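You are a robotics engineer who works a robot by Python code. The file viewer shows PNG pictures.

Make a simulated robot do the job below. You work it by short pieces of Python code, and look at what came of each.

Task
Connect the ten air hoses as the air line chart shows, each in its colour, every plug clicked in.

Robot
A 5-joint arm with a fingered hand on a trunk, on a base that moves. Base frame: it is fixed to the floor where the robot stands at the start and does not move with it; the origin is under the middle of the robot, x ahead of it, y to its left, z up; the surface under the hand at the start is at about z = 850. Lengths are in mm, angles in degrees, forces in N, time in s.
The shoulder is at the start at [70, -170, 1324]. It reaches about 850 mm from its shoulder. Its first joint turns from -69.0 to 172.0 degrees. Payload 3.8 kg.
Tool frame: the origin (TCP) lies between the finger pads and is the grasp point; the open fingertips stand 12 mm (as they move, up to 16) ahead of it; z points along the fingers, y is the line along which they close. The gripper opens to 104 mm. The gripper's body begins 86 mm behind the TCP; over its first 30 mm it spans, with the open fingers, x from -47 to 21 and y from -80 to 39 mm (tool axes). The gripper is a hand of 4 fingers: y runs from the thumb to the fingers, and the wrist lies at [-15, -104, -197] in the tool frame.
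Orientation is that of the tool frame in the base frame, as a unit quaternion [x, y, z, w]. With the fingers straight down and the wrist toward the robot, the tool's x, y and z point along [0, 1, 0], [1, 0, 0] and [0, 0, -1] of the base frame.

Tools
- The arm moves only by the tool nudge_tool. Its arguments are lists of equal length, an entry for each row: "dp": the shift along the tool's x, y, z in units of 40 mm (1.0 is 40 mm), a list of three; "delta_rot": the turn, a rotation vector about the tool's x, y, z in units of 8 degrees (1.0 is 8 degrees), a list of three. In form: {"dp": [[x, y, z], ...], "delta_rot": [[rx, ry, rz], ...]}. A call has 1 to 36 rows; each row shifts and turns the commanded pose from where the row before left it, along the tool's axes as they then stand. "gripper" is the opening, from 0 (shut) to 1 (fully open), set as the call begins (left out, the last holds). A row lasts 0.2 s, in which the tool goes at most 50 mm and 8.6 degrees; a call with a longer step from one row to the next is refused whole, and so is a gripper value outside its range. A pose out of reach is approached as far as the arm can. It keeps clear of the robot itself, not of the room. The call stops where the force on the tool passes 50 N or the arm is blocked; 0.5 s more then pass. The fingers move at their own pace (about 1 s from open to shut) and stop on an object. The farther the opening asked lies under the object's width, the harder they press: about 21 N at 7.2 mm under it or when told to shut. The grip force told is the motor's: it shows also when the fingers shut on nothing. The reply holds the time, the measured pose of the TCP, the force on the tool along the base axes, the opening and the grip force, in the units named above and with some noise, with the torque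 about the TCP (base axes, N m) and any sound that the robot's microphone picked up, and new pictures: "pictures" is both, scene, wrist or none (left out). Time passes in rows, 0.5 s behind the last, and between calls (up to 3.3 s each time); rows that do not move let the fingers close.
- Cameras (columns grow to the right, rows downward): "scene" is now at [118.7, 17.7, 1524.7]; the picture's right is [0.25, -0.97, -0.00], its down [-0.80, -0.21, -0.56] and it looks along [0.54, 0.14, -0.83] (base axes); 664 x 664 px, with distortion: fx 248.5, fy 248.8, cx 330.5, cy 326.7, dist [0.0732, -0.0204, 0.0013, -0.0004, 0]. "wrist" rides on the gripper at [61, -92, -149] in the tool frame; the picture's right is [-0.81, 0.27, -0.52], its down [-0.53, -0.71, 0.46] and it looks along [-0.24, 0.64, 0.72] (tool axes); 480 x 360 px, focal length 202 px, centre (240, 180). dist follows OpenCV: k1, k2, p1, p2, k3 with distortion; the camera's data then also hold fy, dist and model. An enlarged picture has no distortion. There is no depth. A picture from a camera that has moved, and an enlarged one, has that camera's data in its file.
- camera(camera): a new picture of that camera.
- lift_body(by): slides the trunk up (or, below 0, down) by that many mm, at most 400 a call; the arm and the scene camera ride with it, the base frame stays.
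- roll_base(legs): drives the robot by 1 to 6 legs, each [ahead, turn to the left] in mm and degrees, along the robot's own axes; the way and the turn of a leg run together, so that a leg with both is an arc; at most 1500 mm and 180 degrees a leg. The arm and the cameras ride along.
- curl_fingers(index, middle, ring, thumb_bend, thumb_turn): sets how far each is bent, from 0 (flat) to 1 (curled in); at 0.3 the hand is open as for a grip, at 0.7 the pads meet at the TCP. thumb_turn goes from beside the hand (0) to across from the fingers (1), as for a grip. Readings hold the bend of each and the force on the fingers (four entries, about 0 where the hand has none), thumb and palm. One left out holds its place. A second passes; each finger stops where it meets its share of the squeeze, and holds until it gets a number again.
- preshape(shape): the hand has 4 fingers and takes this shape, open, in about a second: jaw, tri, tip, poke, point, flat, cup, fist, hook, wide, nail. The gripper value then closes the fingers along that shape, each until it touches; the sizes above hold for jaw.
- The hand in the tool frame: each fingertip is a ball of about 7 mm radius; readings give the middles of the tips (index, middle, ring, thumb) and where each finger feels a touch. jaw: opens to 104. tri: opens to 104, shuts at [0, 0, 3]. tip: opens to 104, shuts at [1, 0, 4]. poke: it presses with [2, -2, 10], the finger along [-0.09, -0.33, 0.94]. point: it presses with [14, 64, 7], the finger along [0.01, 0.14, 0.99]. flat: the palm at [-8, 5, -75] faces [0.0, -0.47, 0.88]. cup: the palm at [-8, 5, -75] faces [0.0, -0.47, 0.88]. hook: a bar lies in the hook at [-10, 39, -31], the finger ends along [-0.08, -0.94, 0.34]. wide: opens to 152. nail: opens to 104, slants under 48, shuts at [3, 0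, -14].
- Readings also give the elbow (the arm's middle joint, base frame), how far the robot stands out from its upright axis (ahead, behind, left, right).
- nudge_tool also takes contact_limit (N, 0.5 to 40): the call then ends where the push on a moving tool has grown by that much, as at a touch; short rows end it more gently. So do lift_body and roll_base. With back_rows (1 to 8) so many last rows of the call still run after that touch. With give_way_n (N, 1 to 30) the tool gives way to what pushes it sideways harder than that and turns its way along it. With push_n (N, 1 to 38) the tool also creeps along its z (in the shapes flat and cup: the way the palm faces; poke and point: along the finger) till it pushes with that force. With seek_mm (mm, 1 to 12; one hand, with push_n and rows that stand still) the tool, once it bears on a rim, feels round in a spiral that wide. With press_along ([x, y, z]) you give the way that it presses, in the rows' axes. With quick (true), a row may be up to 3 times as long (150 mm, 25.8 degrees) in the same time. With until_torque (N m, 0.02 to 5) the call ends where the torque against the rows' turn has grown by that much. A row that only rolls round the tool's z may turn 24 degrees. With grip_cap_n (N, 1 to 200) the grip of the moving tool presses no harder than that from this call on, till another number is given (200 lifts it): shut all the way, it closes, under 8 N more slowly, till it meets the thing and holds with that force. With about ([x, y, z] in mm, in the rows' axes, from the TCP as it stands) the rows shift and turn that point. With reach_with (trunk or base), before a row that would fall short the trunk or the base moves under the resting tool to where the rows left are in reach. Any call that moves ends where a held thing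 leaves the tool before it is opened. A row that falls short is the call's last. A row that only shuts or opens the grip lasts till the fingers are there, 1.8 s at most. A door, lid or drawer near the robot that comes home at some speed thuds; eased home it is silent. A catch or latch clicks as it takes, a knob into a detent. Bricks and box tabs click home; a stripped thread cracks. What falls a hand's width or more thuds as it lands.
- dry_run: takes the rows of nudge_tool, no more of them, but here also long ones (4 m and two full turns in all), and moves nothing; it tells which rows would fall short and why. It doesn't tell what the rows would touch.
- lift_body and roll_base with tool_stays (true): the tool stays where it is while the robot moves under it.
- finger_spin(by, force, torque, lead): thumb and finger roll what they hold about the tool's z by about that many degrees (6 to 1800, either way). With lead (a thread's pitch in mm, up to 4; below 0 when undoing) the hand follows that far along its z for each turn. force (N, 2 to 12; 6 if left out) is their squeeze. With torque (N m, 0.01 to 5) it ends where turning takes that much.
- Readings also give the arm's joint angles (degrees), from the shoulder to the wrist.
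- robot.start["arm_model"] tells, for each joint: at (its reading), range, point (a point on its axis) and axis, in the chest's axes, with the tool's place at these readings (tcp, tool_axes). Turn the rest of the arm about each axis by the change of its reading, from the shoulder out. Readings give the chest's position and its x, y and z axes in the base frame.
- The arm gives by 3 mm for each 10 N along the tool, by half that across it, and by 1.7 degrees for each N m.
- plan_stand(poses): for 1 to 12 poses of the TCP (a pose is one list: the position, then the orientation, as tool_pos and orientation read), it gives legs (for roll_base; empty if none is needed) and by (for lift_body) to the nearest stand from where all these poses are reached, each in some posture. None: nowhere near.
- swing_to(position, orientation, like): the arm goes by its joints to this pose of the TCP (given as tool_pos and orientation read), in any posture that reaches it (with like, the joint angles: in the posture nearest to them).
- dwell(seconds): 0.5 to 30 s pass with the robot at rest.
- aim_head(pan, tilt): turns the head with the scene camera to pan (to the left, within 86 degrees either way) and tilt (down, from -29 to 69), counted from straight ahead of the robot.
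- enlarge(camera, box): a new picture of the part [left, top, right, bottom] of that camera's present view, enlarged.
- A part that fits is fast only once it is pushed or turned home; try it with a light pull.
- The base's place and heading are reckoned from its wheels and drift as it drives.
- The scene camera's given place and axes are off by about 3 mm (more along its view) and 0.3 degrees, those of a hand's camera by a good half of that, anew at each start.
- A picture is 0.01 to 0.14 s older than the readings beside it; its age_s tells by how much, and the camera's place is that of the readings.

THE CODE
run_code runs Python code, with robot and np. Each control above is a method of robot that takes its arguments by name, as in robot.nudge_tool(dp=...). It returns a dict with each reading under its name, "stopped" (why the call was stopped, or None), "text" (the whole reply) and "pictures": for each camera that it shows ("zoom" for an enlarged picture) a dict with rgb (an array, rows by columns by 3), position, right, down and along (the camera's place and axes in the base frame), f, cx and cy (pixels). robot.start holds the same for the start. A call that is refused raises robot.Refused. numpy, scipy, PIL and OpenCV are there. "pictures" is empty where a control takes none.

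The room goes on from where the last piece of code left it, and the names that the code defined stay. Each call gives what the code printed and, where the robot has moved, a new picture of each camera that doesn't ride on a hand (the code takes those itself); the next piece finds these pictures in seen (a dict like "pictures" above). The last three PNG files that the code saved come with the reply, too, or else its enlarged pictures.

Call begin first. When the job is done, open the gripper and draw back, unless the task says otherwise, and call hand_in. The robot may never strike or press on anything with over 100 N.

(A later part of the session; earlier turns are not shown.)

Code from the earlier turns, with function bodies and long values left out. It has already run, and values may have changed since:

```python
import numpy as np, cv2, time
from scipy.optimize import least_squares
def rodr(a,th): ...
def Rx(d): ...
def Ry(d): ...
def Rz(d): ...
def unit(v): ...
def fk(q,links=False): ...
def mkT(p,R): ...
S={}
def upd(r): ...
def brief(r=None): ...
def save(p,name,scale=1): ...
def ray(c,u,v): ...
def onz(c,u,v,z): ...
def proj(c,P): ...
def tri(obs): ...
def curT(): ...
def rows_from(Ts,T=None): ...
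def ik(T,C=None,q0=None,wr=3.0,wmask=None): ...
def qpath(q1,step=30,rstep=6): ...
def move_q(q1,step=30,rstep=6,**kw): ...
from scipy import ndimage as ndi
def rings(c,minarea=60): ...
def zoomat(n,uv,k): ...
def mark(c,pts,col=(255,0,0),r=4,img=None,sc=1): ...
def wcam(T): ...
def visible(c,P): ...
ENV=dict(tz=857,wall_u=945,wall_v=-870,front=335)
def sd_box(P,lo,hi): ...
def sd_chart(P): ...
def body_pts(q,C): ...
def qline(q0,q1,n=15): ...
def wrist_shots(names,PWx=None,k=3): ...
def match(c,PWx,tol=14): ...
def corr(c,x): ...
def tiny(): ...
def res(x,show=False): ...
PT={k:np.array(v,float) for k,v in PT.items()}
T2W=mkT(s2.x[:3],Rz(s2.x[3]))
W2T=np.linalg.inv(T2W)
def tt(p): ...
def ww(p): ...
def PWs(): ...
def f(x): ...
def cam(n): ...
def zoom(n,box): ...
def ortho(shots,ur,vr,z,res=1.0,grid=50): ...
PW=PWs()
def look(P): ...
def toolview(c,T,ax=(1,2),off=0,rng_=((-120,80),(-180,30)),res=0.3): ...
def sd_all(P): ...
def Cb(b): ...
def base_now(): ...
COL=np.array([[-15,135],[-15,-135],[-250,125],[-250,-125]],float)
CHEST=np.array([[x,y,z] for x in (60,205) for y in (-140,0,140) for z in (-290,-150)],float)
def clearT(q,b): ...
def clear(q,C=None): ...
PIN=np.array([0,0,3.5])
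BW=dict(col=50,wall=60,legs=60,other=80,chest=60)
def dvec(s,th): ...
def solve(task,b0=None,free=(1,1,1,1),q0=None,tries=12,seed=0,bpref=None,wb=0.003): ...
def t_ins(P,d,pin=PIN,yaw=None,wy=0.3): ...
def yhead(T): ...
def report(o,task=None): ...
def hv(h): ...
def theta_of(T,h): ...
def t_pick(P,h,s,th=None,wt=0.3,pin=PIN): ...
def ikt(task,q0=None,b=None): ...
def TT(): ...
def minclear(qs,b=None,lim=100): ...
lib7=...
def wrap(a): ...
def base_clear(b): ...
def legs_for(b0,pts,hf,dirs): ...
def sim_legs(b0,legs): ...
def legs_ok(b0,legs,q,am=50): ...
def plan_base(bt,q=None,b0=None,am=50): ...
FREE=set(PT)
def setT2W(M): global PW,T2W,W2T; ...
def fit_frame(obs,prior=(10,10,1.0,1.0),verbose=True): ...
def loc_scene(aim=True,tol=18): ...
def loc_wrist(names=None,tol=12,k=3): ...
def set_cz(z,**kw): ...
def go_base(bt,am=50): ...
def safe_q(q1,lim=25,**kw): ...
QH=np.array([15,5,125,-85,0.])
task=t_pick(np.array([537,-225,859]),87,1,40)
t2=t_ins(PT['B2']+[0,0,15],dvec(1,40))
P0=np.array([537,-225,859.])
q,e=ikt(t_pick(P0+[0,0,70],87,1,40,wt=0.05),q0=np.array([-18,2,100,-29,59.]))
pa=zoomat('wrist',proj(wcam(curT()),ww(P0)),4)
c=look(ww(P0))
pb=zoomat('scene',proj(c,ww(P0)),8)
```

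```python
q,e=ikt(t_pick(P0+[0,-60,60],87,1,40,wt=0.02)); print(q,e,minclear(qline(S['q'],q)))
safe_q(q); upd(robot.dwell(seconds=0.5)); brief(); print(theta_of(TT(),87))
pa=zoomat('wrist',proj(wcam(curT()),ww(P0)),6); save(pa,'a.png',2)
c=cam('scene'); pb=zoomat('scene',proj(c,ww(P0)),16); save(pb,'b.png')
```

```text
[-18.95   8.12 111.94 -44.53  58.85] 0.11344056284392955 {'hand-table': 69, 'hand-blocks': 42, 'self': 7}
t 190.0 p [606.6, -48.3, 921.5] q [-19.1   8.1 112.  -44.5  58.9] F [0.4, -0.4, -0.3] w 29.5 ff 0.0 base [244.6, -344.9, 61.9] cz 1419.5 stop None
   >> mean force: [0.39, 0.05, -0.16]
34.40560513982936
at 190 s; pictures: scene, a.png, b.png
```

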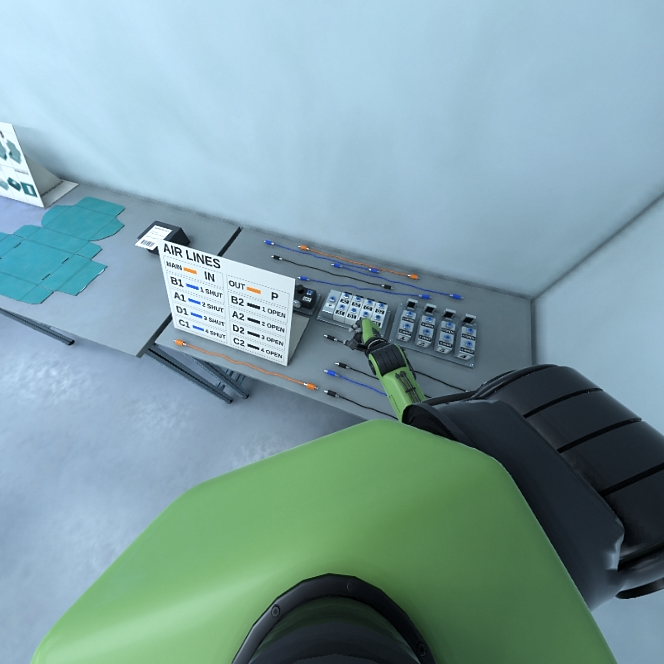

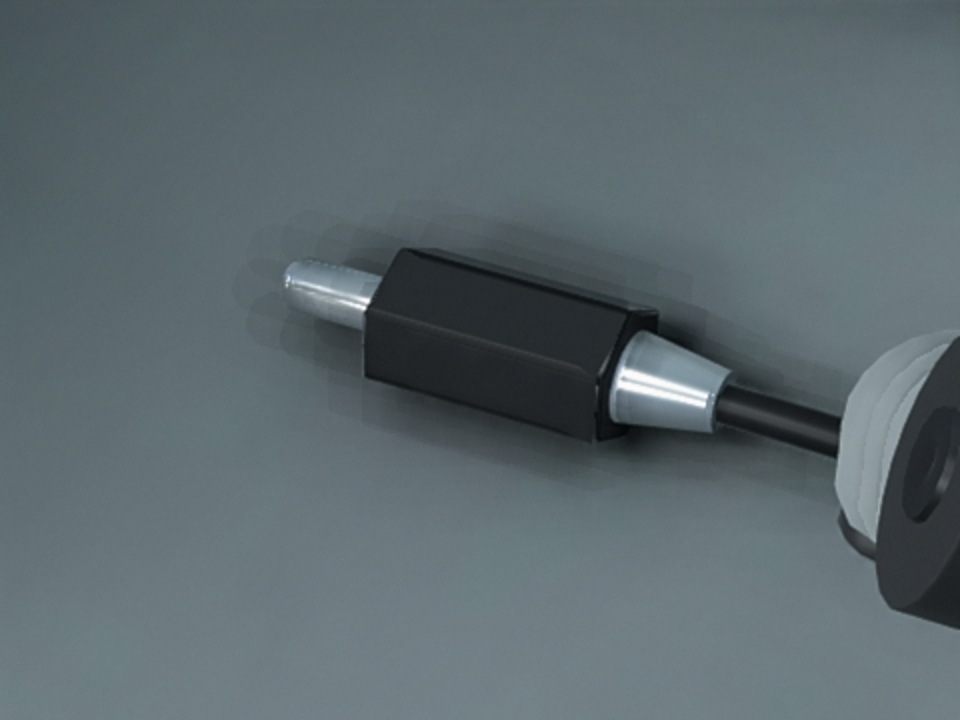

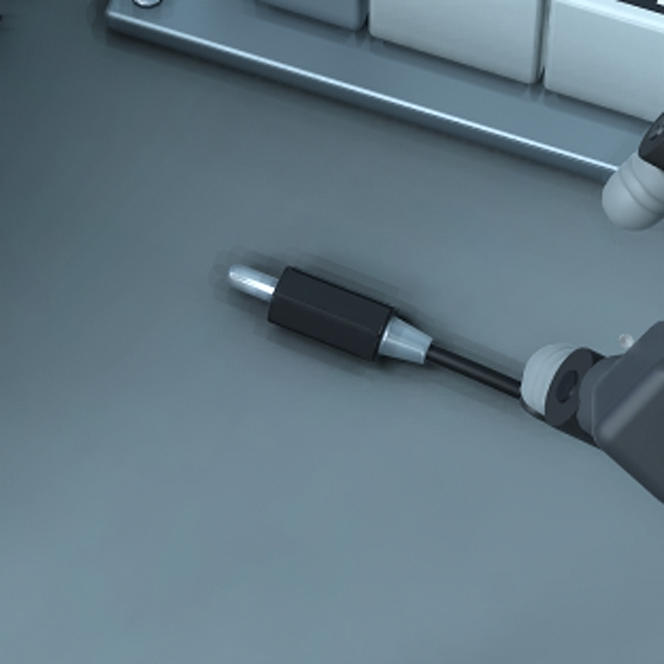

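```python
rear=np.array([(657,312),(630,313),(598,373),(594,441),(625,436)])/2; front=np.array([(430,249),(402,250),(367,308),(365,377)])/2
def hexpts(x,z=857):
    c=np.array([x[0],x[1],z]); t=hv(x[2]); n=hv(x[2]-90); up=np.array([0,0,1.])
    V=[x[4]*(np.cos(np.radians(x[3]+60*k))*n+np.sin(np.radians(x[3]+60*k))*up) for k in range(5)]
    return np.array([c-t*x[5]/2+v for v in V]+[c+t*x[5]/2+v for v in V[:4]])
def f(x): return (proj(pa,[ww(p) for p in hexpts(x)])-np.vstack([rear,front])).ravel()
s=least_squares(f,[537,-225,87,0,8,25]); print(s.x,s.fun)
c0=np.array([s.x[0],s.x[1],857])
for nme,uv in [('tipend',(283,281)),('ferrule end',(722,402)),('stem a',(340,268)),('stem b',(330,321)),('hose a',(800,403)),('hose b',(790,444))]:
    p=tt(onz(pa,uv[0]/2,uv[1]/2,857))-c0; print(nme,p@hv(s.x[2]),p@hv(s.x[2]-90))
print(tt(onz(pb,330,314,857)), tt(pa['position']))
# z from the mosaic shots (other stand)
```

```text
[ 541.75 -225.16   86.28   -1.29    7.22   25.26] [-0.22 -0.45  0.47 -1.02  0.72  1.45  0.58 -0.61 -1.48  0.14  1.34  0.87 -0.34 -0.55 -0.51  1.57 -0.56 -1.41]
tipend 26.029113900521807 -0.04034591657093327
ferrule end -22.850004945306985 0.0045469897940423045
stem a 21.06841242558864 2.8922220865688377
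stem b 19.0775878543153 -2.7476851802652567
hose a -30.31208353687427 2.005469365720109
hose b -30.96085658906761 -2.223450322743207
[ 540.71 -224.41  856.66] [ 444.57 -317.62 1079.16]
at 190 s; pictures: none, as the robot has not moved
```

```python
lib8 = r'''
def qfit(): return ik(curT())[0]
def pinT(pin=PIN): T=TT(); return T[:3,:3]@pin+T[:3,3]
def run_qs(qs,q0,**kw):
    C=S['C']; Ts=[C@fk(q) for q in qs]
    dp,dr=rows_from(Ts,C@fk(q0))
    for i in range(0,len(dp),36):
        r=upd(robot.nudge_tool(dp=dp[i:i+36],delta_rot=dr[i:i+36],**kw))
        if r['stopped']: break
    return r
def lin(mk,P1,pin=PIN,step=12,chk=True,tol=3,**kw):
    """move the point pin straight to P1 (table frame); mk(P) gives the task"""
    q0=qfit(); T=W2T@S['C']@fk(q0); P0=pinT(pin); off=T[:3,:3]@pin+T[:3,3]-P0
    P1=np.array(P1,float); n=max(1,int(np.ceil(np.linalg.norm(P1-P0)/step)))
    qs=[]; q=q0
    qs0,_=ikt(mk(P0+off),q0); dq0=q0-qs0
    qe,_=ikt(mk(P1+off),q0)
    n=max(n,int(np.ceil(np.abs(dq0).max()/2.5)),int(np.ceil(np.abs(qe-q0).max()/4)))
    q=qs0
    for i in range(1,n+1):
        q,e=ikt(mk(P0+off+(P1-P0)*i/n),q); qs.append(q+dq0*(1-i/n))
        if e>tol: raise RuntimeError('ik err %.1f at %d/%d %s'%(e,i,n,q))
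    if chk:
        m=minclear(qs)
        if any(v<(12 if ('chart' in k or 'wall' in k or 'arm' in k) else -4) for k,v in m.items() if k!='self'): raise RuntimeError('not clear %s'%m)
    return run_qs(qs,q0,**kw)
def still(n=2,**kw): return upd(robot.nudge_tool(dp=[[0,0,0]]*n,delta_rot=[[0,0,0]]*n,**kw))
def shift(dT,n=1,**kw):
    d=TT()[:3,:3].T@np.array(dT,float)/40/n
    return upd(robot.nudge_tool(dp=[d.tolist()]*n,delta_rot=[[0,0,0]]*n,**kw))
def FT(r=None):
    r=r or S['r']; return W2T[:3,:3]@np.array(r.get('mean force',r['force']),float)
def hand():
    r=S['r']; print('w',r['width'],'ff',r['finger_force'],'fF',r['finger forces'],'tips',r['fingertips'][0],r['fingertips'][3])
'''
open('lib8.py','w').write(lib8); exec(lib8)
h=86.3; Pg=np.array([541.7,-225.2,857])-hv(h)*1
mk=lambda P:t_pick(P,h,1,40,wt=0.02)
lin(mk,Pg+[0,0,25]); print(pinT(),theta_of(TT(),h)); 
lin(mk,Pg+[0,0,8]); print(pinT(),theta_of(TT(),h),TT()[:3,1]); hand()
lin(mk,Pg+[0,0,-3],step=1.0,contact_limit=2.5,chk=False); brief(); print(pinT()); hand()
pa=zoomat('wrist',proj(wcam(curT()),ww(Pg)),4); save(pa,'a.png',1.5)
c=cam('scene'); pb=zoomat('scene',proj(c,ww(Pg)),12); save(pb,'b.png')
```

```text
[ 541.96 -226.41  884.03] 41.29738460677902
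[ 542.21 -224.87  864.94] 41.517671404639465 [ 1.   -0.07  0.  ]
w 29.5 ff 0.0 fF [0.0, 0.0, 0.0, 0.0, 0.1, 0.0] tips [0.9, 21.6, 4.1] [-0.2, -23.4, 3.5]
t 194.8 p [588.4, 10.3, 862.2] q [-11.9   0.8  91.1 -25.9  56.8] F [0.0, 0.4, 0.3] w 30.1 ff 0.0 base [244.6, -344.9, 61.9] cz 1419.5 stop stopped in row 9: the force on the tool changed by as much as was asked; the commanded pose now lies on the row's line, as far along as the tool got
   >> touch: [-, -, -, [-5.2, -24.0, 10.7]] | joints allow a turn about the tool's z of: [0.0, 0.0] | stopped in row 9: the force on the tool changed by as much as was asked; the commanded pose now lies on the row's line, as far along as the tool got
[ 542.53 -225.12  859.24]
w 30.1 ff 0.0 fF [0.1, 0.1, 0.0, 0.0, 0.7, 0.0] tips [0.9, 21.6, 4.1] [0.7, -23.8, 2.8]
at 195 s; pictures: scene, a.png, b.png
```

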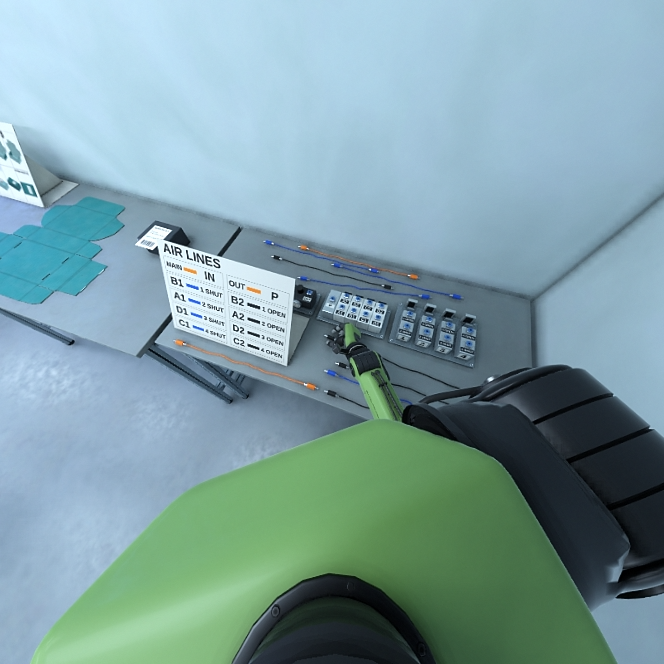

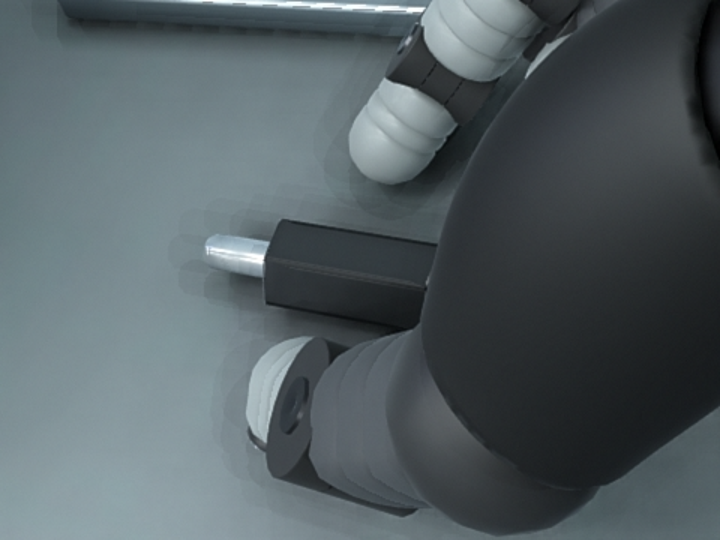

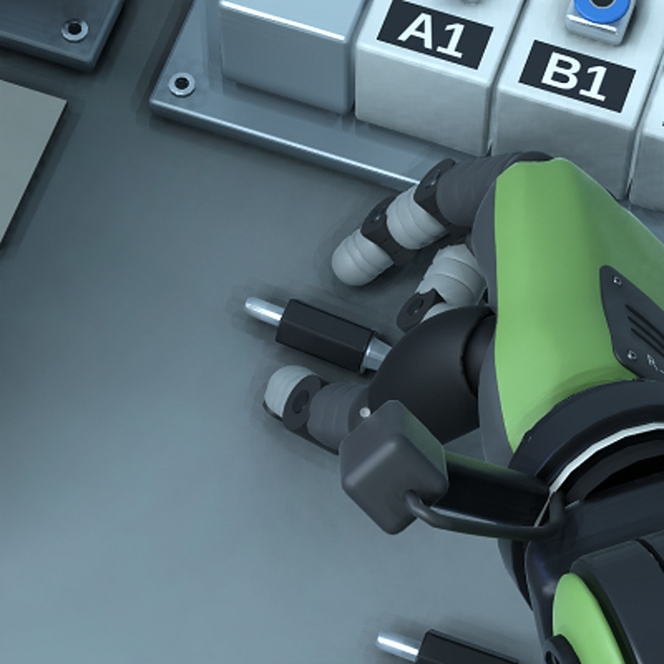

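```python
shift([-0.6,0,-0.7]); print(pinT()); hand()
r=still(6,gripper=0.0); brief(); hand(); print(pinT())
pa=zoomat('wrist',proj(wcam(curT()),ww(Pg)),6)
lin(mk,pinT()+[0,0,25],step=4); brief(); hand()
pb=zoomat('wrist',proj(wcam(curT()),ww(pinT())),6)
save(np.hstack([pa['rgb'],pb['rgb']]),'a.png')
```

```text
[ 541.55 -226.1   859.54]
w 27.0 ff 0.1 fF [0.1, 0.0, 0.0, 0.0, 3.2, 0.0] tips [0.9, 21.6, 4.1] [0.7, -23.4, 3.8]
t 197.3 p [588.3, 8.0, 863.0] q [-12.1   0.7  91.4 -25.8  56.7] F [0.0, -0.3, 4.8] w 8.0 ff 21.5 base [244.6, -344.9, 61.9] cz 1419.5 stop None
   >> mean force: [-0.13, 0.14, 3.14] | touch: [[-0.4, 4.5, 4.0], -, -, [-3.0, -5.9, 4.5]] | joints allow a turn about the tool's z of: [0.0, 0.0]
w 8.0 ff 21.5 fF [18.2, 0.0, 0.0, 0.0, 17.5, 0.0] tips [1.6, 7.4, 3.1] [-1.3, -9.7, 2.2]
[ 541.51 -227.18  860.04]
t 198.8 p [587.5, 8.5, 874.3] q [-12.5   0.8  94.7 -29.3  56.6] F [0.7, -0.8, 0.3] w 6.4 ff 15.5 base [244.6, -344.9, 61.9] cz 1420.2 stop stopped in row 6: the held thing left the tool; the commanded pose is now the measured one
   >> joints allow a turn about the tool's z of: [0.0, 0.0] | stopped in row 6: the held thing left the tool; the commanded pose is now the measured one
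w 6.4 ff 15.5 fF [0.0, 0.0, 0.0, 0.0, 0.0, 0.0] tips [4.0, 5.1, 1.9] [1.9, -4.3, 1.0]
at 199 s; pictures: scene, a.png
```

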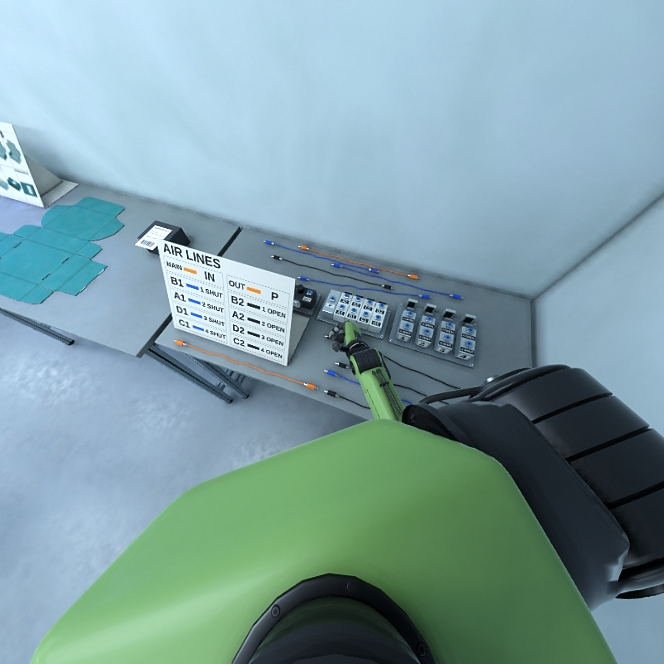

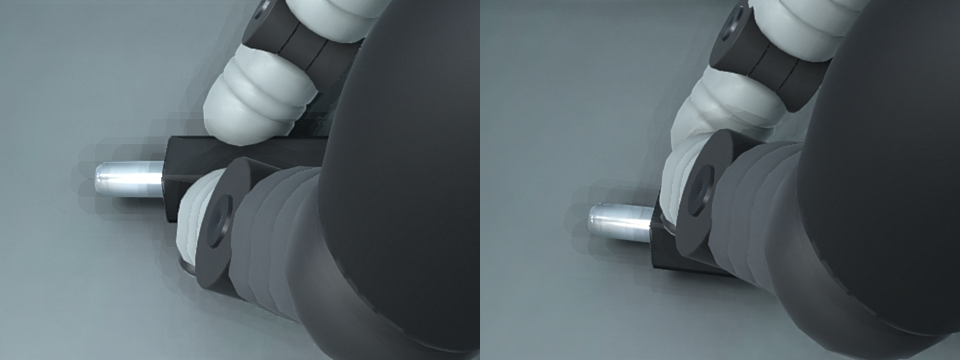

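```python
still(3,gripper=0.3)
lin(mk,pinT()+[0,-30,90]); 
QP=np.array([23,-5,134,17,58.6])
qm=np.array([10,0,130,-30,58.]); safe_q(qm); safe_q(QP)
upd(robot.preshape(shape='nail'))
c=look(S['p']); ims=[]
for g in (0.25,0.12):
    still(5,gripper=g); hand()
    hv1=zoomat('scene',proj(c,S['p']+S['R']@[0,0,-25]),6)
    ims.append(toolview(hv1,curT(),rng_=((-60,50),(-70,10)),res=0.2))
save(np.hstack(ims),'a.png')
```

```text
Traceback (most recent call last):
  File "code36", line 5, in <module>
    qm=np.array([10,0,130,-30,58.]); safe_q(qm); safe_q(QP)
                                     ~~~~~~^^^^
RuntimeError: path not clear {'hand-blocks': 69, 'hand-chart': 62, 'self': -7}
at 202 s; pictures: scene
```

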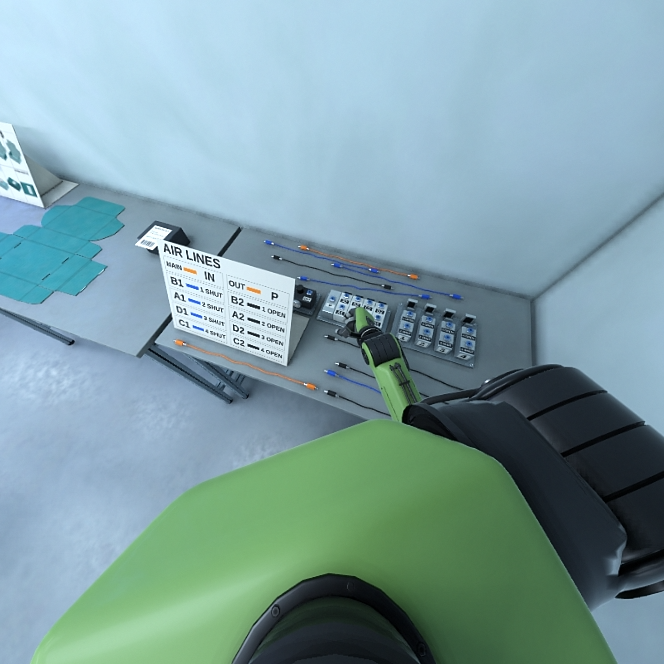

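```python
qm=np.array([10,10,120,-30,58.]); print(minclear(qline(S['q'],qm)),minclear(qline(qm,QP)))
safe_q(qm); QP=np.array([26,0,130,17,58.6]); safe_q(QP)
upd(robot.preshape(shape='nail'))
c=look(S['p']); ims=[]
for g in (0.25,0.12):
    still(5,gripper=g); hand()
    hv1=zoomat('scene',proj(c,S['p']+S['R']@[0,0,-25]),6)
    ims.append(toolview(hv1,curT(),rng_=((-60,50),(-70,10)),res=0.2))
save(np.hstack(ims),'a.png')
```

```text
{'hand-blocks': 69, 'hand-chart': 78, 'self': 16} {'self': 19}
w 26.6 ff 0.0 fF [0.1, 0.1, 0.0, 0.0, 0.0, 0.0] tips [2.3, 20.0, -14.2] [1.9, -20.9, -14.2]
w 13.0 ff 0.1 fF [0.0, 0.0, 0.1, 0.0, 0.0, 0.1] tips [2.6, 14.2, -14.3] [3.7, -14.8, -14.1]
at 216 s; pictures: scene, a.png
```

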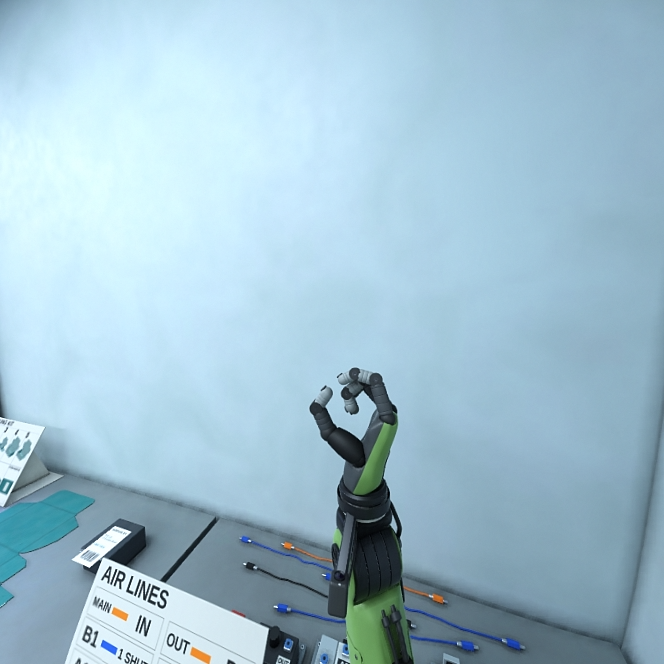

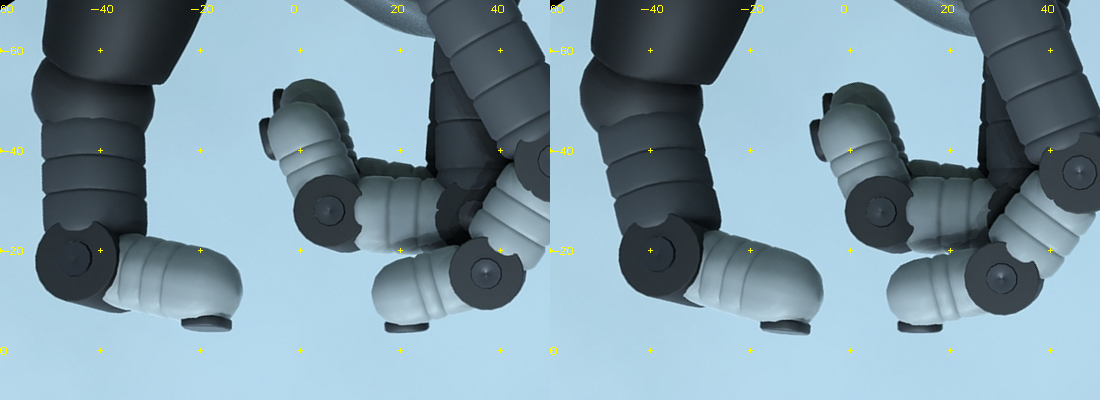

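```python
lib9 = r'''
def colmask(rgb,col):
    a=cv2.GaussianBlur(rgb.astype(np.float32),(0,0),1.0); R,G,B=a[...,0],a[...,1],a[...,2]
    if col=='blue': return ((B-G)>0.33*B)&(B>50)
    if col=='orange': return ((R-B)>0.35*R)&(R>70)
    g=a.mean(2); ref=np.percentile(g,60)
    return (g<0.56*ref)&((B-G)<0.3*B+4)&((R-B)<12)
ANG=np.radians(np.arange(0,360,10)); DIRS=np.c_[np.cos(ANG),np.sin(ANG)]
def hexmodel(c,t,roll=0,ref=(0,0,1),R=7.35,L=25.6):
    t=unit(t); n=unit(np.cross(t,ref)); up=np.cross(n,t)
    V=np.array([R*(np.cos(np.radians(roll+60*k))*n+np.sin(np.radians(roll+60*k))*up) for k in range(6)])
    return np.vstack([c+t*L/2+V,c-t*L/2+V])
def WW(P): return np.array(P)@T2W[:3,:3].T+T2W[:3,3]
def draw_plug(c,ctr,t,roll=0,ref=(0,0,1),img=None,col=(255,255,0)):
    im=np.ascontiguousarray(c['rgb'].copy() if img is None else img); t=unit(t)
    V=proj(c,WW(hexmodel(ctr,t,roll,ref)))-.5
    f=lambda p:(int(p[0]*16),int(p[1]*16))
    cv2.polylines(im,[(cv2.convexHull(V.astype(np.float32))*16).astype(np.int32)],True,col,1,cv2.LINE_AA,4)
    o=tt(c['position']); n=unit(np.cross(t,ctr-o))
    for seg in ([(13,3),(24,3),(26,1.8),(26,-1.8),(24,-3),(13,-3)],[(-13,5),(-23,3),(-23,-3),(-13,-5)]):
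        U=proj(c,WW([ctr+t*a+n*b for a,b in seg]))-.5
        cv2.polylines(im,[(U*16).astype(np.int32)],False,(255,0,255),1,cv2.LINE_AA,4)
    return im
def find_plug(c,P,h,col,z=856.5):
    m=colmask(c['rgb'],col); px=c['f']/np.linalg.norm(ww(P)-c['position'])
    k=max(3,int(px*6.5)|1); m=cv2.morphologyEx(m.astype(np.uint8),cv2.MORPH_OPEN,cv2.getStructuringElement(cv2.MORPH_ELLIPSE,(k,k)))>0
    m0=colmask(c['rgb'],col); m=ndi.binary_dilation(m,iterations=max(1,int(px*1.5)))&m0
    lab,n=ndi.label(m); uv=proj(c,ww(P)); best=None
    for i in range(1,n+1):
        yy,xx=np.nonzero(lab==i); A=len(xx)/px/px
        if not 120<A<900: continue
        d=np.hypot(xx.mean()-uv[0],yy.mean()-uv[1])/px
        if best is None or d<best[0]: best=(d,xx,yy)
    if best is None: return None
    pts=np.c_[best[1],best[2]]+.5; sup=(pts@DIRS.T).max(0)+.4
    P1=tt(onz(c,*pts.mean(0),ww([P[0],P[1],z])[2]))
    def f(x): return ((proj(c,WW(hexmodel(np.array([x[0],x[1],z]),hv(x[2]),x[3])))@DIRS.T).max(0)-sup)/px
    s=min((least_squares(lambda x:np.r_[f(x),x[3]*0.05],[P1[0],P1[1],h+dh,0],loss='soft_l1',f_scale=0.3) for dh in (-30,0,30)),key=lambda s:s.cost)
    return np.array([s.x[0],s.x[1],z]),h+((s.x[2]-h+90)%180-90),s.x[3],s.fun.std()
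'''
open('lib9.py','w').write(lib9); exec(lib9)
upd(robot.preshape(shape='tip')); still(3,gripper=0.27)
safe_q(qm)
q,e=ikt(t_pick(Pg+[0,-60,65],87,1,40,wt=0.02),q0=np.array([-18,2,100,-29,59.])); safe_q(q); still(2)
pa=zoomat('wrist',proj(wcam(curT()),ww(Pg)),5)
fp=find_plug(pa,Pg,87,'black'); print(fp)
save(draw_plug(pa,fp[0],hv(fp[1]),fp[2]),'a.png',1.5)
```

```text
(array([ 540.46, -226.29,  856.5 ]), np.float64(87.64240903961459), np.float64(5.383733442568505), np.float64(0.406418182686946))
at 226 s; pictures: scene, a.png
```

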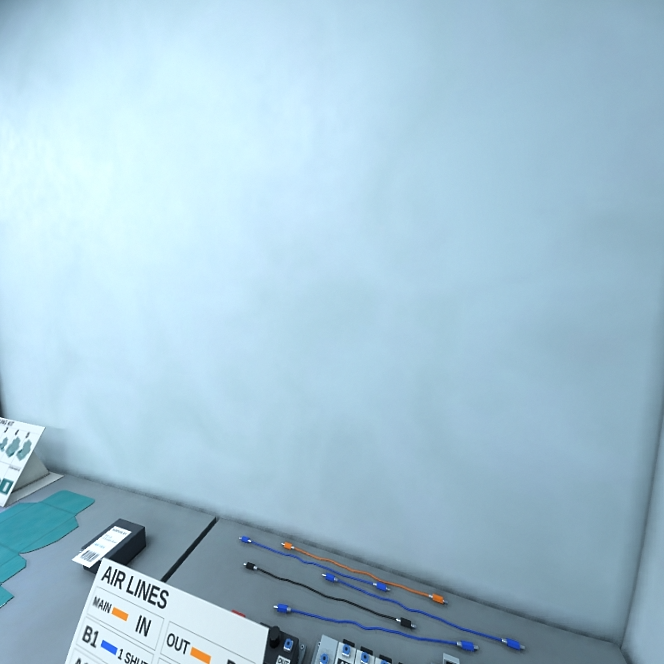

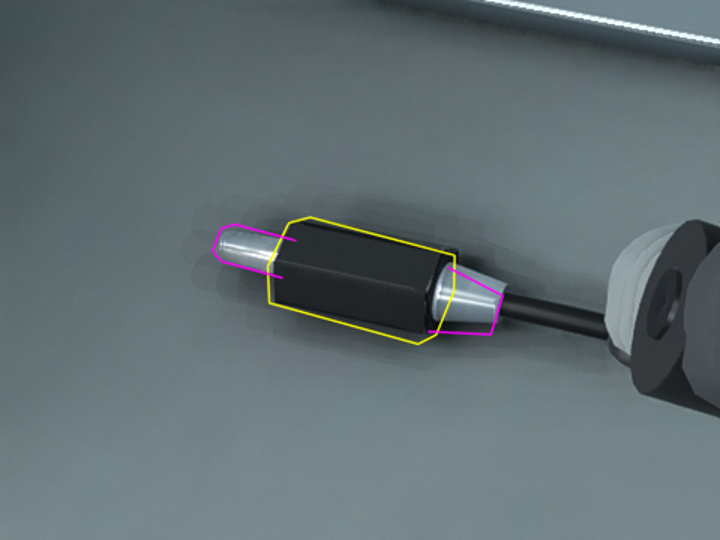

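```python
lib10 = r'''
def sil_pts(c,ctr,t,roll,ref,parts='bsf'):
    """3D points on the outline and a second point along the outline (table frame)"""
    t=unit(t); o=tt(c['position']); n=unit(np.cross(t,ctr-o)); out=[]
    V=hexmodel(ctr,t,roll,ref); uv=proj(c,WW(V)).astype(np.float32)
    idx=cv2.convexHull(uv,returnPoints=False)[:,0]
    if 'b' in parts:
      for a,b in zip(idx,np.roll(idx,-1)):
        L=np.linalg.norm(V[a]-V[b]); m=max(2,int(L/1.2))
        for s in np.linspace(.1,.9,m):
            p=V[a]+(V[b]-V[a])*s
            if L<20 and abs((p-ctr)@n)<5.2: continue
            out.append((p,p+(V[b]-V[a])*.01))
    def seg(a,b,m):
        A=ctr+t*a[0]+n*a[1]; B=ctr+t*b[0]+n*b[1]
        for s in np.linspace(0,1,m): out.append((A+(B-A)*s,A+(B-A)*(s+.01)))
    for sg in (1,-1):
        if 's' in parts: seg((17,2.95*sg),(23,2.95*sg),7)
        if 'f' in parts: seg((-15,4.55*sg),(-21.5,3.3*sg),6)
    return np.array(out)
def gradimg(c):
    if 'G' not in c:
        a=cv2.GaussianBlur(c['rgb'].astype(np.float32),(0,0),1.0); a=np.log(a+15)
        c['G']=(cv2.Sobel(a,cv2.CV_32F,1,0,ksize=3)/8,cv2.Sobel(a,cv2.CV_32F,0,1,ksize=3)/8)
    return c['G']
def edge_score(c,ctr,t,roll,ref,parts='bsf',occ=None):
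    Q=sil_pts(c,ctr,t,roll,ref,parts); A=proj(c,WW(Q[:,0])); B=proj(c,WW(Q[:,1])); d=B-A; d/=np.linalg.norm(d,axis=1)[:,None]+1e-9
    Gx,Gy=gradimg(c); mx=(A[:,0]-.5).astype(np.float32)[None]; my=(A[:,1]-.5).astype(np.float32)[None]
    gx=cv2.remap(Gx,mx,my,cv2.INTER_LINEAR)[0]; gy=cv2.remap(Gy,mx,my,cv2.INTER_LINEAR)[0]
    gn=np.linalg.norm(gx*d[:,1:2]-gy*d[:,0:1],axis=1); gt=np.linalg.norm(gx*d[:,0:1]+gy*d[:,1:2],axis=1)
    g=np.maximum(gn-gt,0)
    return (g/(g+0.12)).mean()
def cem(fn,x0,sig,iters=7,n=70,seed=0):
    rg=np.random.default_rng(seed); x=np.array(x0,float); sig=np.array(sig,float); bx,bs=x,fn(x)
    for i in range(iters):
        X=x+rg.normal(size=(n*(3 if i==0 else 1),len(x)))*sig; X[0]=bx; s=np.array([fn(v) for v in X]); o=np.argsort(-s)[:7]
        bx,bs=X[o[0]],s[o[0]]; x=X[o].mean(0); sig=0.7*X[o].std(0)+0.25*sig
    return bx,bs
def plug_on_table(cs,P,h,col,z=856.5):
    fp=find_plug(cs[0],P,h,col,z)
    x0=[fp[0][0],fp[0][1],fp[1]] if fp else [P[0],P[1],h]
    fn=lambda x:np.mean([edge_score(c,np.array([x[0],x[1],z]),hv(x[2]),0,(0,0,1)) for c in cs])
    x,s=cem(fn,x0,[1.2,1.2,3])
    return np.array([x[0],x[1],z]),x[2],s
'''
open('lib10.py','w').write(lib10); exec(lib10)
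t=time.time(); Pp,h,sc_=plug_on_table([pa],Pg,87,'black'); print(Pp,h,sc_,time.time()-t)
im1=draw_plug(pa,Pp,hv(h))
Pg=Pp-hv(h)*2+hv(h-90)*0.8
mk=lambda P:t_pick(P,h,1,40,wt=0.02)
c=look(ww(Pg))
lin(mk,Pg+[0,0,25]); lin(mk,Pg+[0,0,7]); print(pinT()-Pg,theta_of(TT(),h),TT()[:3,1])
lin(mk,Pg+[0,0,-4],step=1.0,contact_limit=3,chk=False); print(pinT()-Pg); hand()
dn=TT()[:3,:3].T@[0,0,-1.]
r=still(6,push_n=6,press_along=dn.tolist()); brief(); hand(); print(pinT()-Pg)
pb=zoomat('wrist',proj(wcam(curT()),ww(Pg)),6)
save(np.hstack([im1,pb['rgb']]),'a.png')
```

```text
[ 541.22 -226.72  856.5 ] 90.84102568019011 0.5973560437959163 0.9996998310089111
[ 1.02 -1.05  6.75] 33.78329094264396 [ 1.    0.01 -0.  ]
[-1.24 -0.47  1.85]
w 27.5 ff 0.1 fF [0.0, 0.0, 0.0, 0.1, 0.1, 0.1] tips [0.3, 21.0, 3.5] [-0.2, -22.4, 2.5]
t 233.8 p [588.6, 6.2, 861.3] q [-10.4   0.8  93.4 -34.5  49.3] F [0.2, -1.8, 6.9] w 27.7 ff 0.1 base [244.6, -344.9, 61.9] cz 1420.8 stop None
   >> mean force: [0.13, -1.39, 4.78] | touch: [[-5.2, 22.2, 11.5], -, -, [-5.3, -24.1, 11.0]] | joints allow a turn about the tool's z of: [0.0, 0.0]
w 27.7 ff 0.1 fF [1.4, 0.0, 0.1, 0.0, 4.9, 0.1] tips [0.3, 21.0, 3.5] [0.1, -21.9, 3.4]
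[-1.19 -0.59  1.56]
at 234 s; pictures: scene, a.png
```

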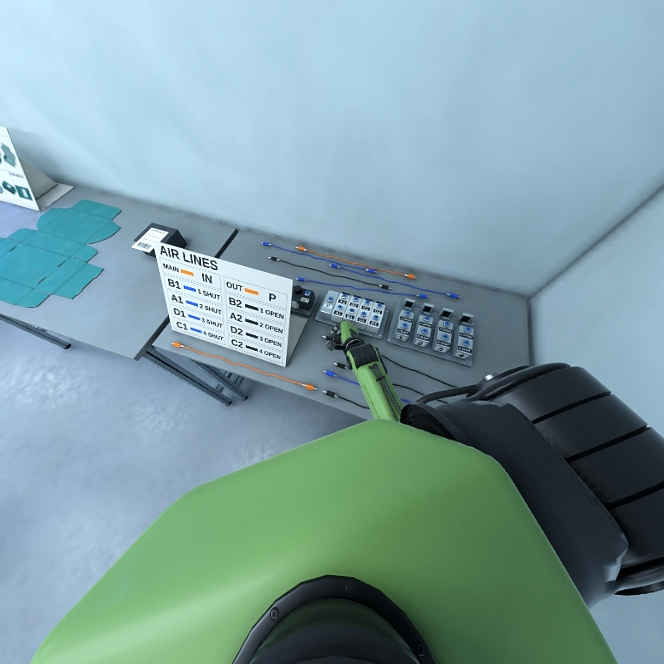

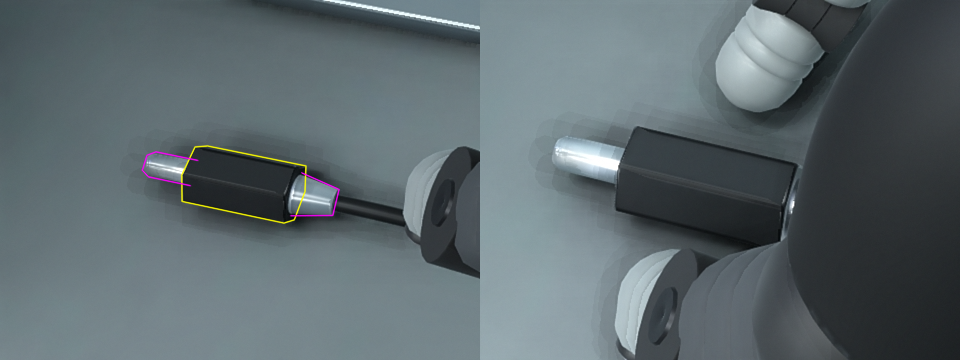

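```python
r=still(10,push_n=6,press_along=dn.tolist(),gripper=0.0,grip_cap_n=6); brief(); hand(); print(pinT()-Pg)
p1=zoomat('wrist',proj(wcam(curT()),ww(Pg)),6)
lin(mk,pinT()+[0,0,20],step=4); brief(); hand()
p2=zoomat('wrist',proj(wcam(curT()),ww(pinT())),6)
save(np.hstack([p1['rgb'],p2['rgb']]),'a.png')
```

```text
t 236.0 p [589.2, 7.9, 862.9] q [-10.3   0.9  93.2 -34.4  49.4] F [0.0, -0.1, 5.3] w 6.4 ff 4.5 base [244.6, -344.9, 61.9] cz 1420.7 stop None
   >> mean force: [0.05, -0.31, 5.83] | touch: [[-1.2, 6.3, 7.1], -, -, [-1.2, -10.7, 8.4]] | joints allow a turn about the tool's z of: [0.0, 0.0]
w 6.4 ff 4.5 fF [5.8, 0.1, 0.0, 0.0, 9.2, 0.0] tips [1.1, 9.8, 4.4] [2.5, -13.9, 3.5]
[0.06 0.72 3.16]
t 237.6 p [590.3, 6.6, 876.5] q [-10.9   1.   96.9 -37.7  49.4] F [0.2, 0.3, 0.3] w 0.0 ff 3.8 base [244.6, -344.9, 61.9] cz 1419.4 stop stopped in row 5: the held thing left the tool; the commanded pose is now the measured one
   >> joints allow a turn about the tool's z of: [0.0, 0.0] | stopped in row 5: the held thing left the tool; the commanded pose is now the measured one
w 0.0 ff 3.8 fF [0.1, 0.0, 0.1, 0.0, 0.0, 0.0] tips [0.6, 4.3, 5.3] [-0.7, -8.3, 4.1]
at 238 s; pictures: scene, a.png
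```

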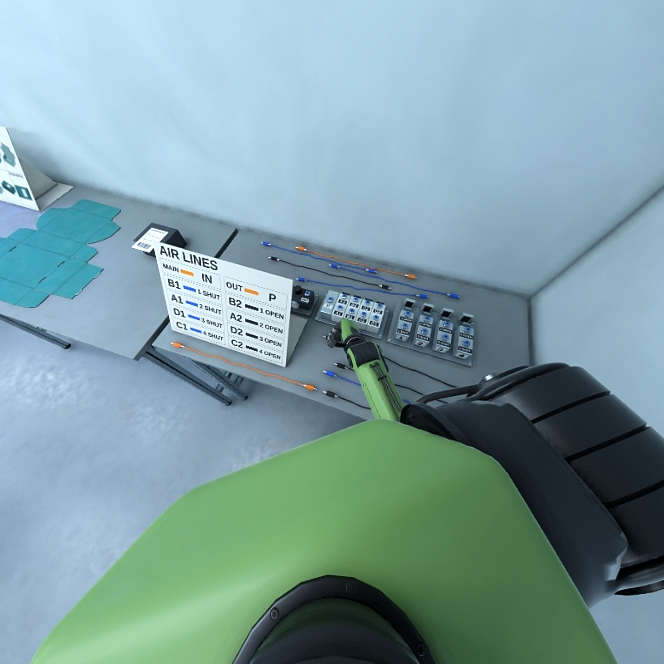

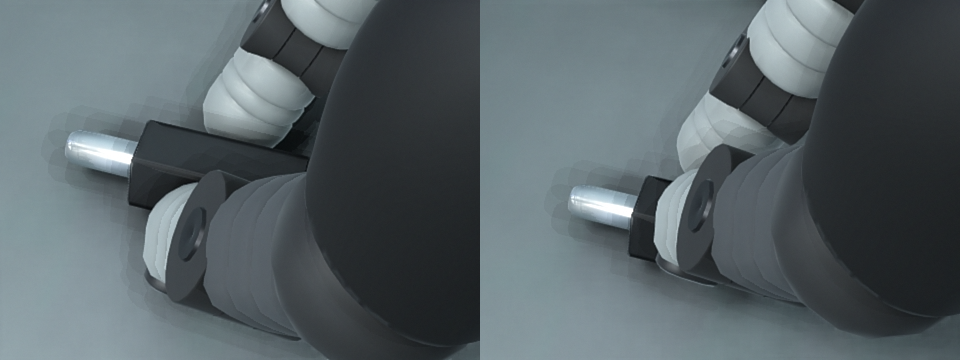

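```python
still(3,gripper=0.27,grip_cap_n=200)
lin(mk,Pg+[0,-60,65]); 
upd(robot.preshape(shape='nail')); still(5,gripper=0.25); hand()
pa=zoomat('wrist',proj(wcam(curT()),ww(Pg)),5)
Pp,h,sc_=plug_on_table([pa],Pg,90,'black'); print(Pp,h,sc_)
im1=draw_plug(pa,Pp,hv(h))
PN=np.array([2.4,-0.4,-14.2])
Pg=Pp-hv(h)*1
mk=lambda P:t_pick(P,h,1,28,wt=0.1,pin=PN)
lin(mk,Pg+[0,0,25],pin=PN,chk=False); lin(mk,Pg+[0,0,7],pin=PN,chk=False); print(pinT(PN)-Pg,theta_of(TT(),h),TT()[:3,1])
lin(mk,Pg+[0,0,-4],pin=PN,step=1.0,contact_limit=3,chk=False); print(pinT(PN)-Pg); brief(); hand()
pb=zoomat('wrist',proj(wcam(curT()),ww(Pg)),4)
save(np.hstack([im1,pb['rgb']]),'a.png')
```

```text
w 26.0 ff 0.0 fF [0.0, 0.1, 0.0, 0.1, 0.0, 0.1] tips [2.7, 20.7, -14.1] [2.4, -20.1, -14.9]
[ 543.11 -226.8   856.5 ] 91.3712931326232 0.6089703007772498
[-1.95 -1.    8.08] 33.86286496852131 [1.   0.02 0.  ]
[ 1.23 -0.99  1.98]
t 249.6 p [588.6, 15.4, 845.7] q [ -8.7   0.3  88.5 -31.3  48.3] F [0.6, 0.7, 0.4] w 26.5 ff 0.1 base [244.6, -344.9, 61.9] cz 1419.4 stop stopped in row 9: the force on the tool changed by as much as was asked; the commanded pose now lies on the row's line, as far along as the tool got
   >> joints allow a turn about the tool's z of: [0.0, 0.0] | stopped in row 9: the force on the tool changed by as much as was asked; the commanded pose now lies on the row's line, as far along as the tool got
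w 26.5 ff 0.1 fF [0.1, 0.2, 0.3, 0.0, 0.2, 0.0] tips [2.7, 20.7, -14.1] [2.4, -20.1, -14.9]
at 250 s; pictures: scene, a.png
```

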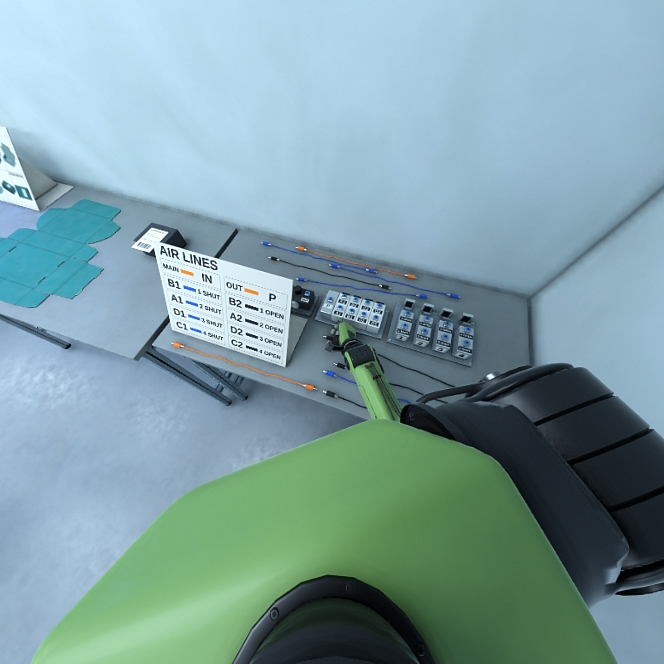

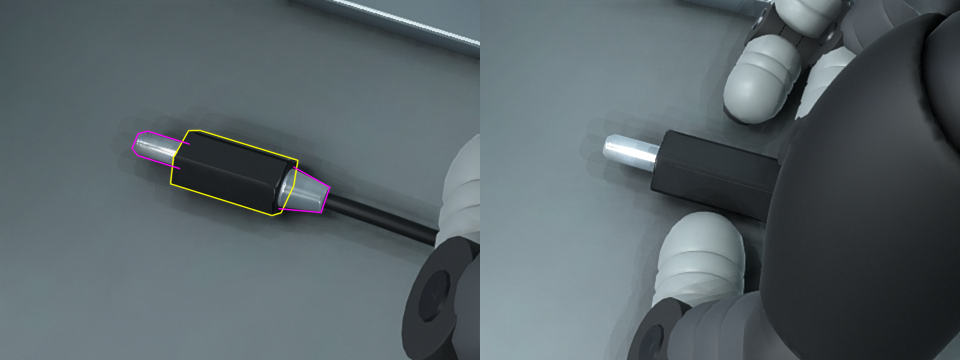

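```python
dn=TT()[:3,:3].T@[0,0,-1.]
r=still(5,push_n=4,press_along=dn.tolist()); brief(); hand(); print(pinT(PN)-Pg)
r=still(10,push_n=4,press_along=dn.tolist(),gripper=0.0,grip_cap_n=6); brief(); hand(); print(pinT(PN)-Pg)
p1=zoomat('wrist',proj(wcam(curT()),ww(Pg)),6)
lin(mk,pinT(PN)+[0,0,20],pin=PN,step=5,chk=False); brief(); hand()
p2=zoomat('wrist',proj(wcam(curT()),ww(pinT(PN))),6)
save(np.hstack([p1['rgb'],p2['rgb']]),'a.png')
```

```text
t 250.9 p [587.1, 14.7, 844.9] q [ -8.6   0.2  88.3 -31.1  48.2] F [0.8, -0.1, 4.4] w 27.0 ff 0.1 base [244.6, -344.9, 61.9] cz 1419.4 stop None
   >> mean force: [0.69, -0.41, 3.02] | touch: [-, [-11.8, -1.2, -24.3], [-34.3, 25.4, -28.9], [-1.6, -22.6, -8.1]] | joints allow a turn about the tool's z of: [0.0, 0.0]
w 27.0 ff 0.1 fF [0.0, 0.4, 2.2, 0.1, 1.3, 0.0] tips [2.7, 20.7, -14.1] [2.4, -20.1, -14.9]
[-0.4  -1.    1.19]
t 253.9 p [587.5, 14.8, 844.6] q [ -8.6   0.2  88.1 -30.8  48.1] F [1.1, -0.7, 4.0] w 9.5 ff 6.1 base [244.6, -344.9, 61.9] cz 1419.4 stop None
   >> mean force: [0.68, -0.13, 3.44] | touch: [[2.3, 8.7, -11.3], -, -, [0.8, -8.4, -13.0]] | joints allow a turn about the tool's z of: [0.0, 0.0]
w 9.5 ff 6.1 fF [8.9, 0.0, 0.1, 0.1, 7.1, 0.1] tips [2.9, 10.6, -13.8] [3.1, -13.7, -14.9]
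[-0.04 -1.11  0.88]
t 255.1 p [586.4, 14.7, 861.2] q [ -9.4   0.2  92.9 -35.4  48.2] F [0.2, -0.5, -0.3] w 10.0 ff 3.1 base [244.6, -344.9, 61.9] cz 1419.4 stop None
   >> touch: [[2.4, 6.0, -13.2], -, -, [0.7, -9.0, -12.3]] | joints allow a turn about the tool's z of: [0.0, 0.0]
w 10.0 ff 3.1 fF [3.6, 0.1, 0.0, 0.1, 3.3, 0.0] tips [2.9, 10.6, -13.8] [3.1, -13.7, -14.9]
at 255 s; pictures: scene, a.png
```

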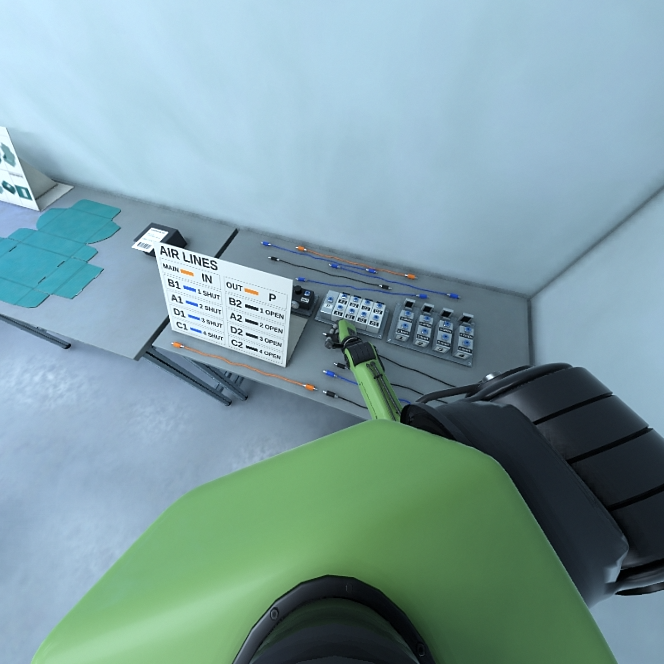

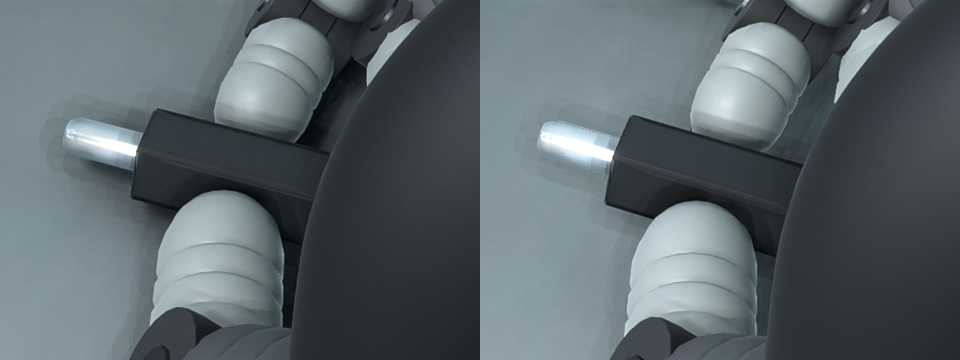

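```python
ims=[]
for cap in (10,15,200):
    r=still(8,gripper=0.0,grip_cap_n=cap); brief(); hand()
    ims.append(zoomat('wrist',proj(wcam(curT()),ww(pinT(PN))),6)['rgb'])
r=upd(robot.dwell(seconds=5)); brief(); hand()
ims.append(zoomat('wrist',proj(wcam(curT()),ww(pinT(PN))),6)['rgb'])
save(np.vstack([np.hstack(ims[:2]),np.hstack(ims[2:])]),'a.png')
```

```text
t 256.7 p [586.5, 14.9, 861.1] q [ -9.3   0.2  92.8 -35.4  48.2] F [-0.3, 0.0, -0.4] w 8.3 ff 4.2 base [244.6, -344.9, 61.9] cz 1419.4 stop None
   >> mean force: [0.07, 0.03, -0.07] | touch: [[2.6, 6.0, -12.1], -, -, [2.3, -8.8, -12.3]] | joints allow a turn about the tool's z of: [0.0, 0.0]
w 8.3 ff 4.2 fF [4.5, 0.0, 0.0, 0.0, 4.2, 0.1] tips [2.7, 11.2, -13.3] [3.1, -13.7, -14.9]
t 258.4 p [586.6, 14.9, 861.0] q [ -9.3   0.2  92.8 -35.4  48.2] F [0.4, 1.2, -0.2] w 8.0 ff 6.7 base [244.6, -344.9, 61.9] cz 1419.4 stop None
   >> mean force: [0.01, -0.03, -0.34] | touch: [[2.0, 6.0, -12.1], -, -, [0.3, -9.2, -13.1]] | joints allow a turn about the tool's z of: [0.0, 0.0]
w 8.0 ff 6.7 fF [7.0, 0.0, 0.0, 0.0, 6.6, 0.1] tips [3.3, 10.2, -12.9] [2.0, -14.3, -14.9]
t 260.1 p [586.5, 14.9, 861.0] q [ -9.3   0.2  92.8 -35.4  48.2] F [0.6, 0.0, 0.1] w 7.7 ff 9.5 base [244.6, -344.9, 61.9] cz 1419.4 stop None
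   >> mean force: [0.04, -0.19, -0.19] | touch: [[1.5, 5.7, -10.9], -, -, [1.1, -9.2, -12.7]] | joints allow a turn about the tool's z of: [0.0, 0.0]
w 7.7 ff 9.5 fF [8.0, 0.0, 0.1, 0.0, 7.9, 0.0] tips [3.3, 10.2, -12.9] [3.0, -13.4, -15.4]
t 265.1 p [586.5, 14.9, 861.0] q [ -9.3   0.2  92.8 -35.4  48.2] F [-0.6, 0.1, 0.6] w 7.7 ff 9.5 base [244.6, -344.9, 61.9] cz 1419.4 stop None
   >> mean force: [0.06, 0.0, -0.06] | touch: [[1.7, 5.8, -12.3], -, -, [0.7, -9.3, -12.9]]
w 7.7 ff 9.5 fF [8.0, 0.0, 0.1, 0.0, 7.9, 0.1] tips [3.3, 10.2, -12.9] [3.0, -13.4, -15.4]
at 265 s; pictures: scene, a.png
```

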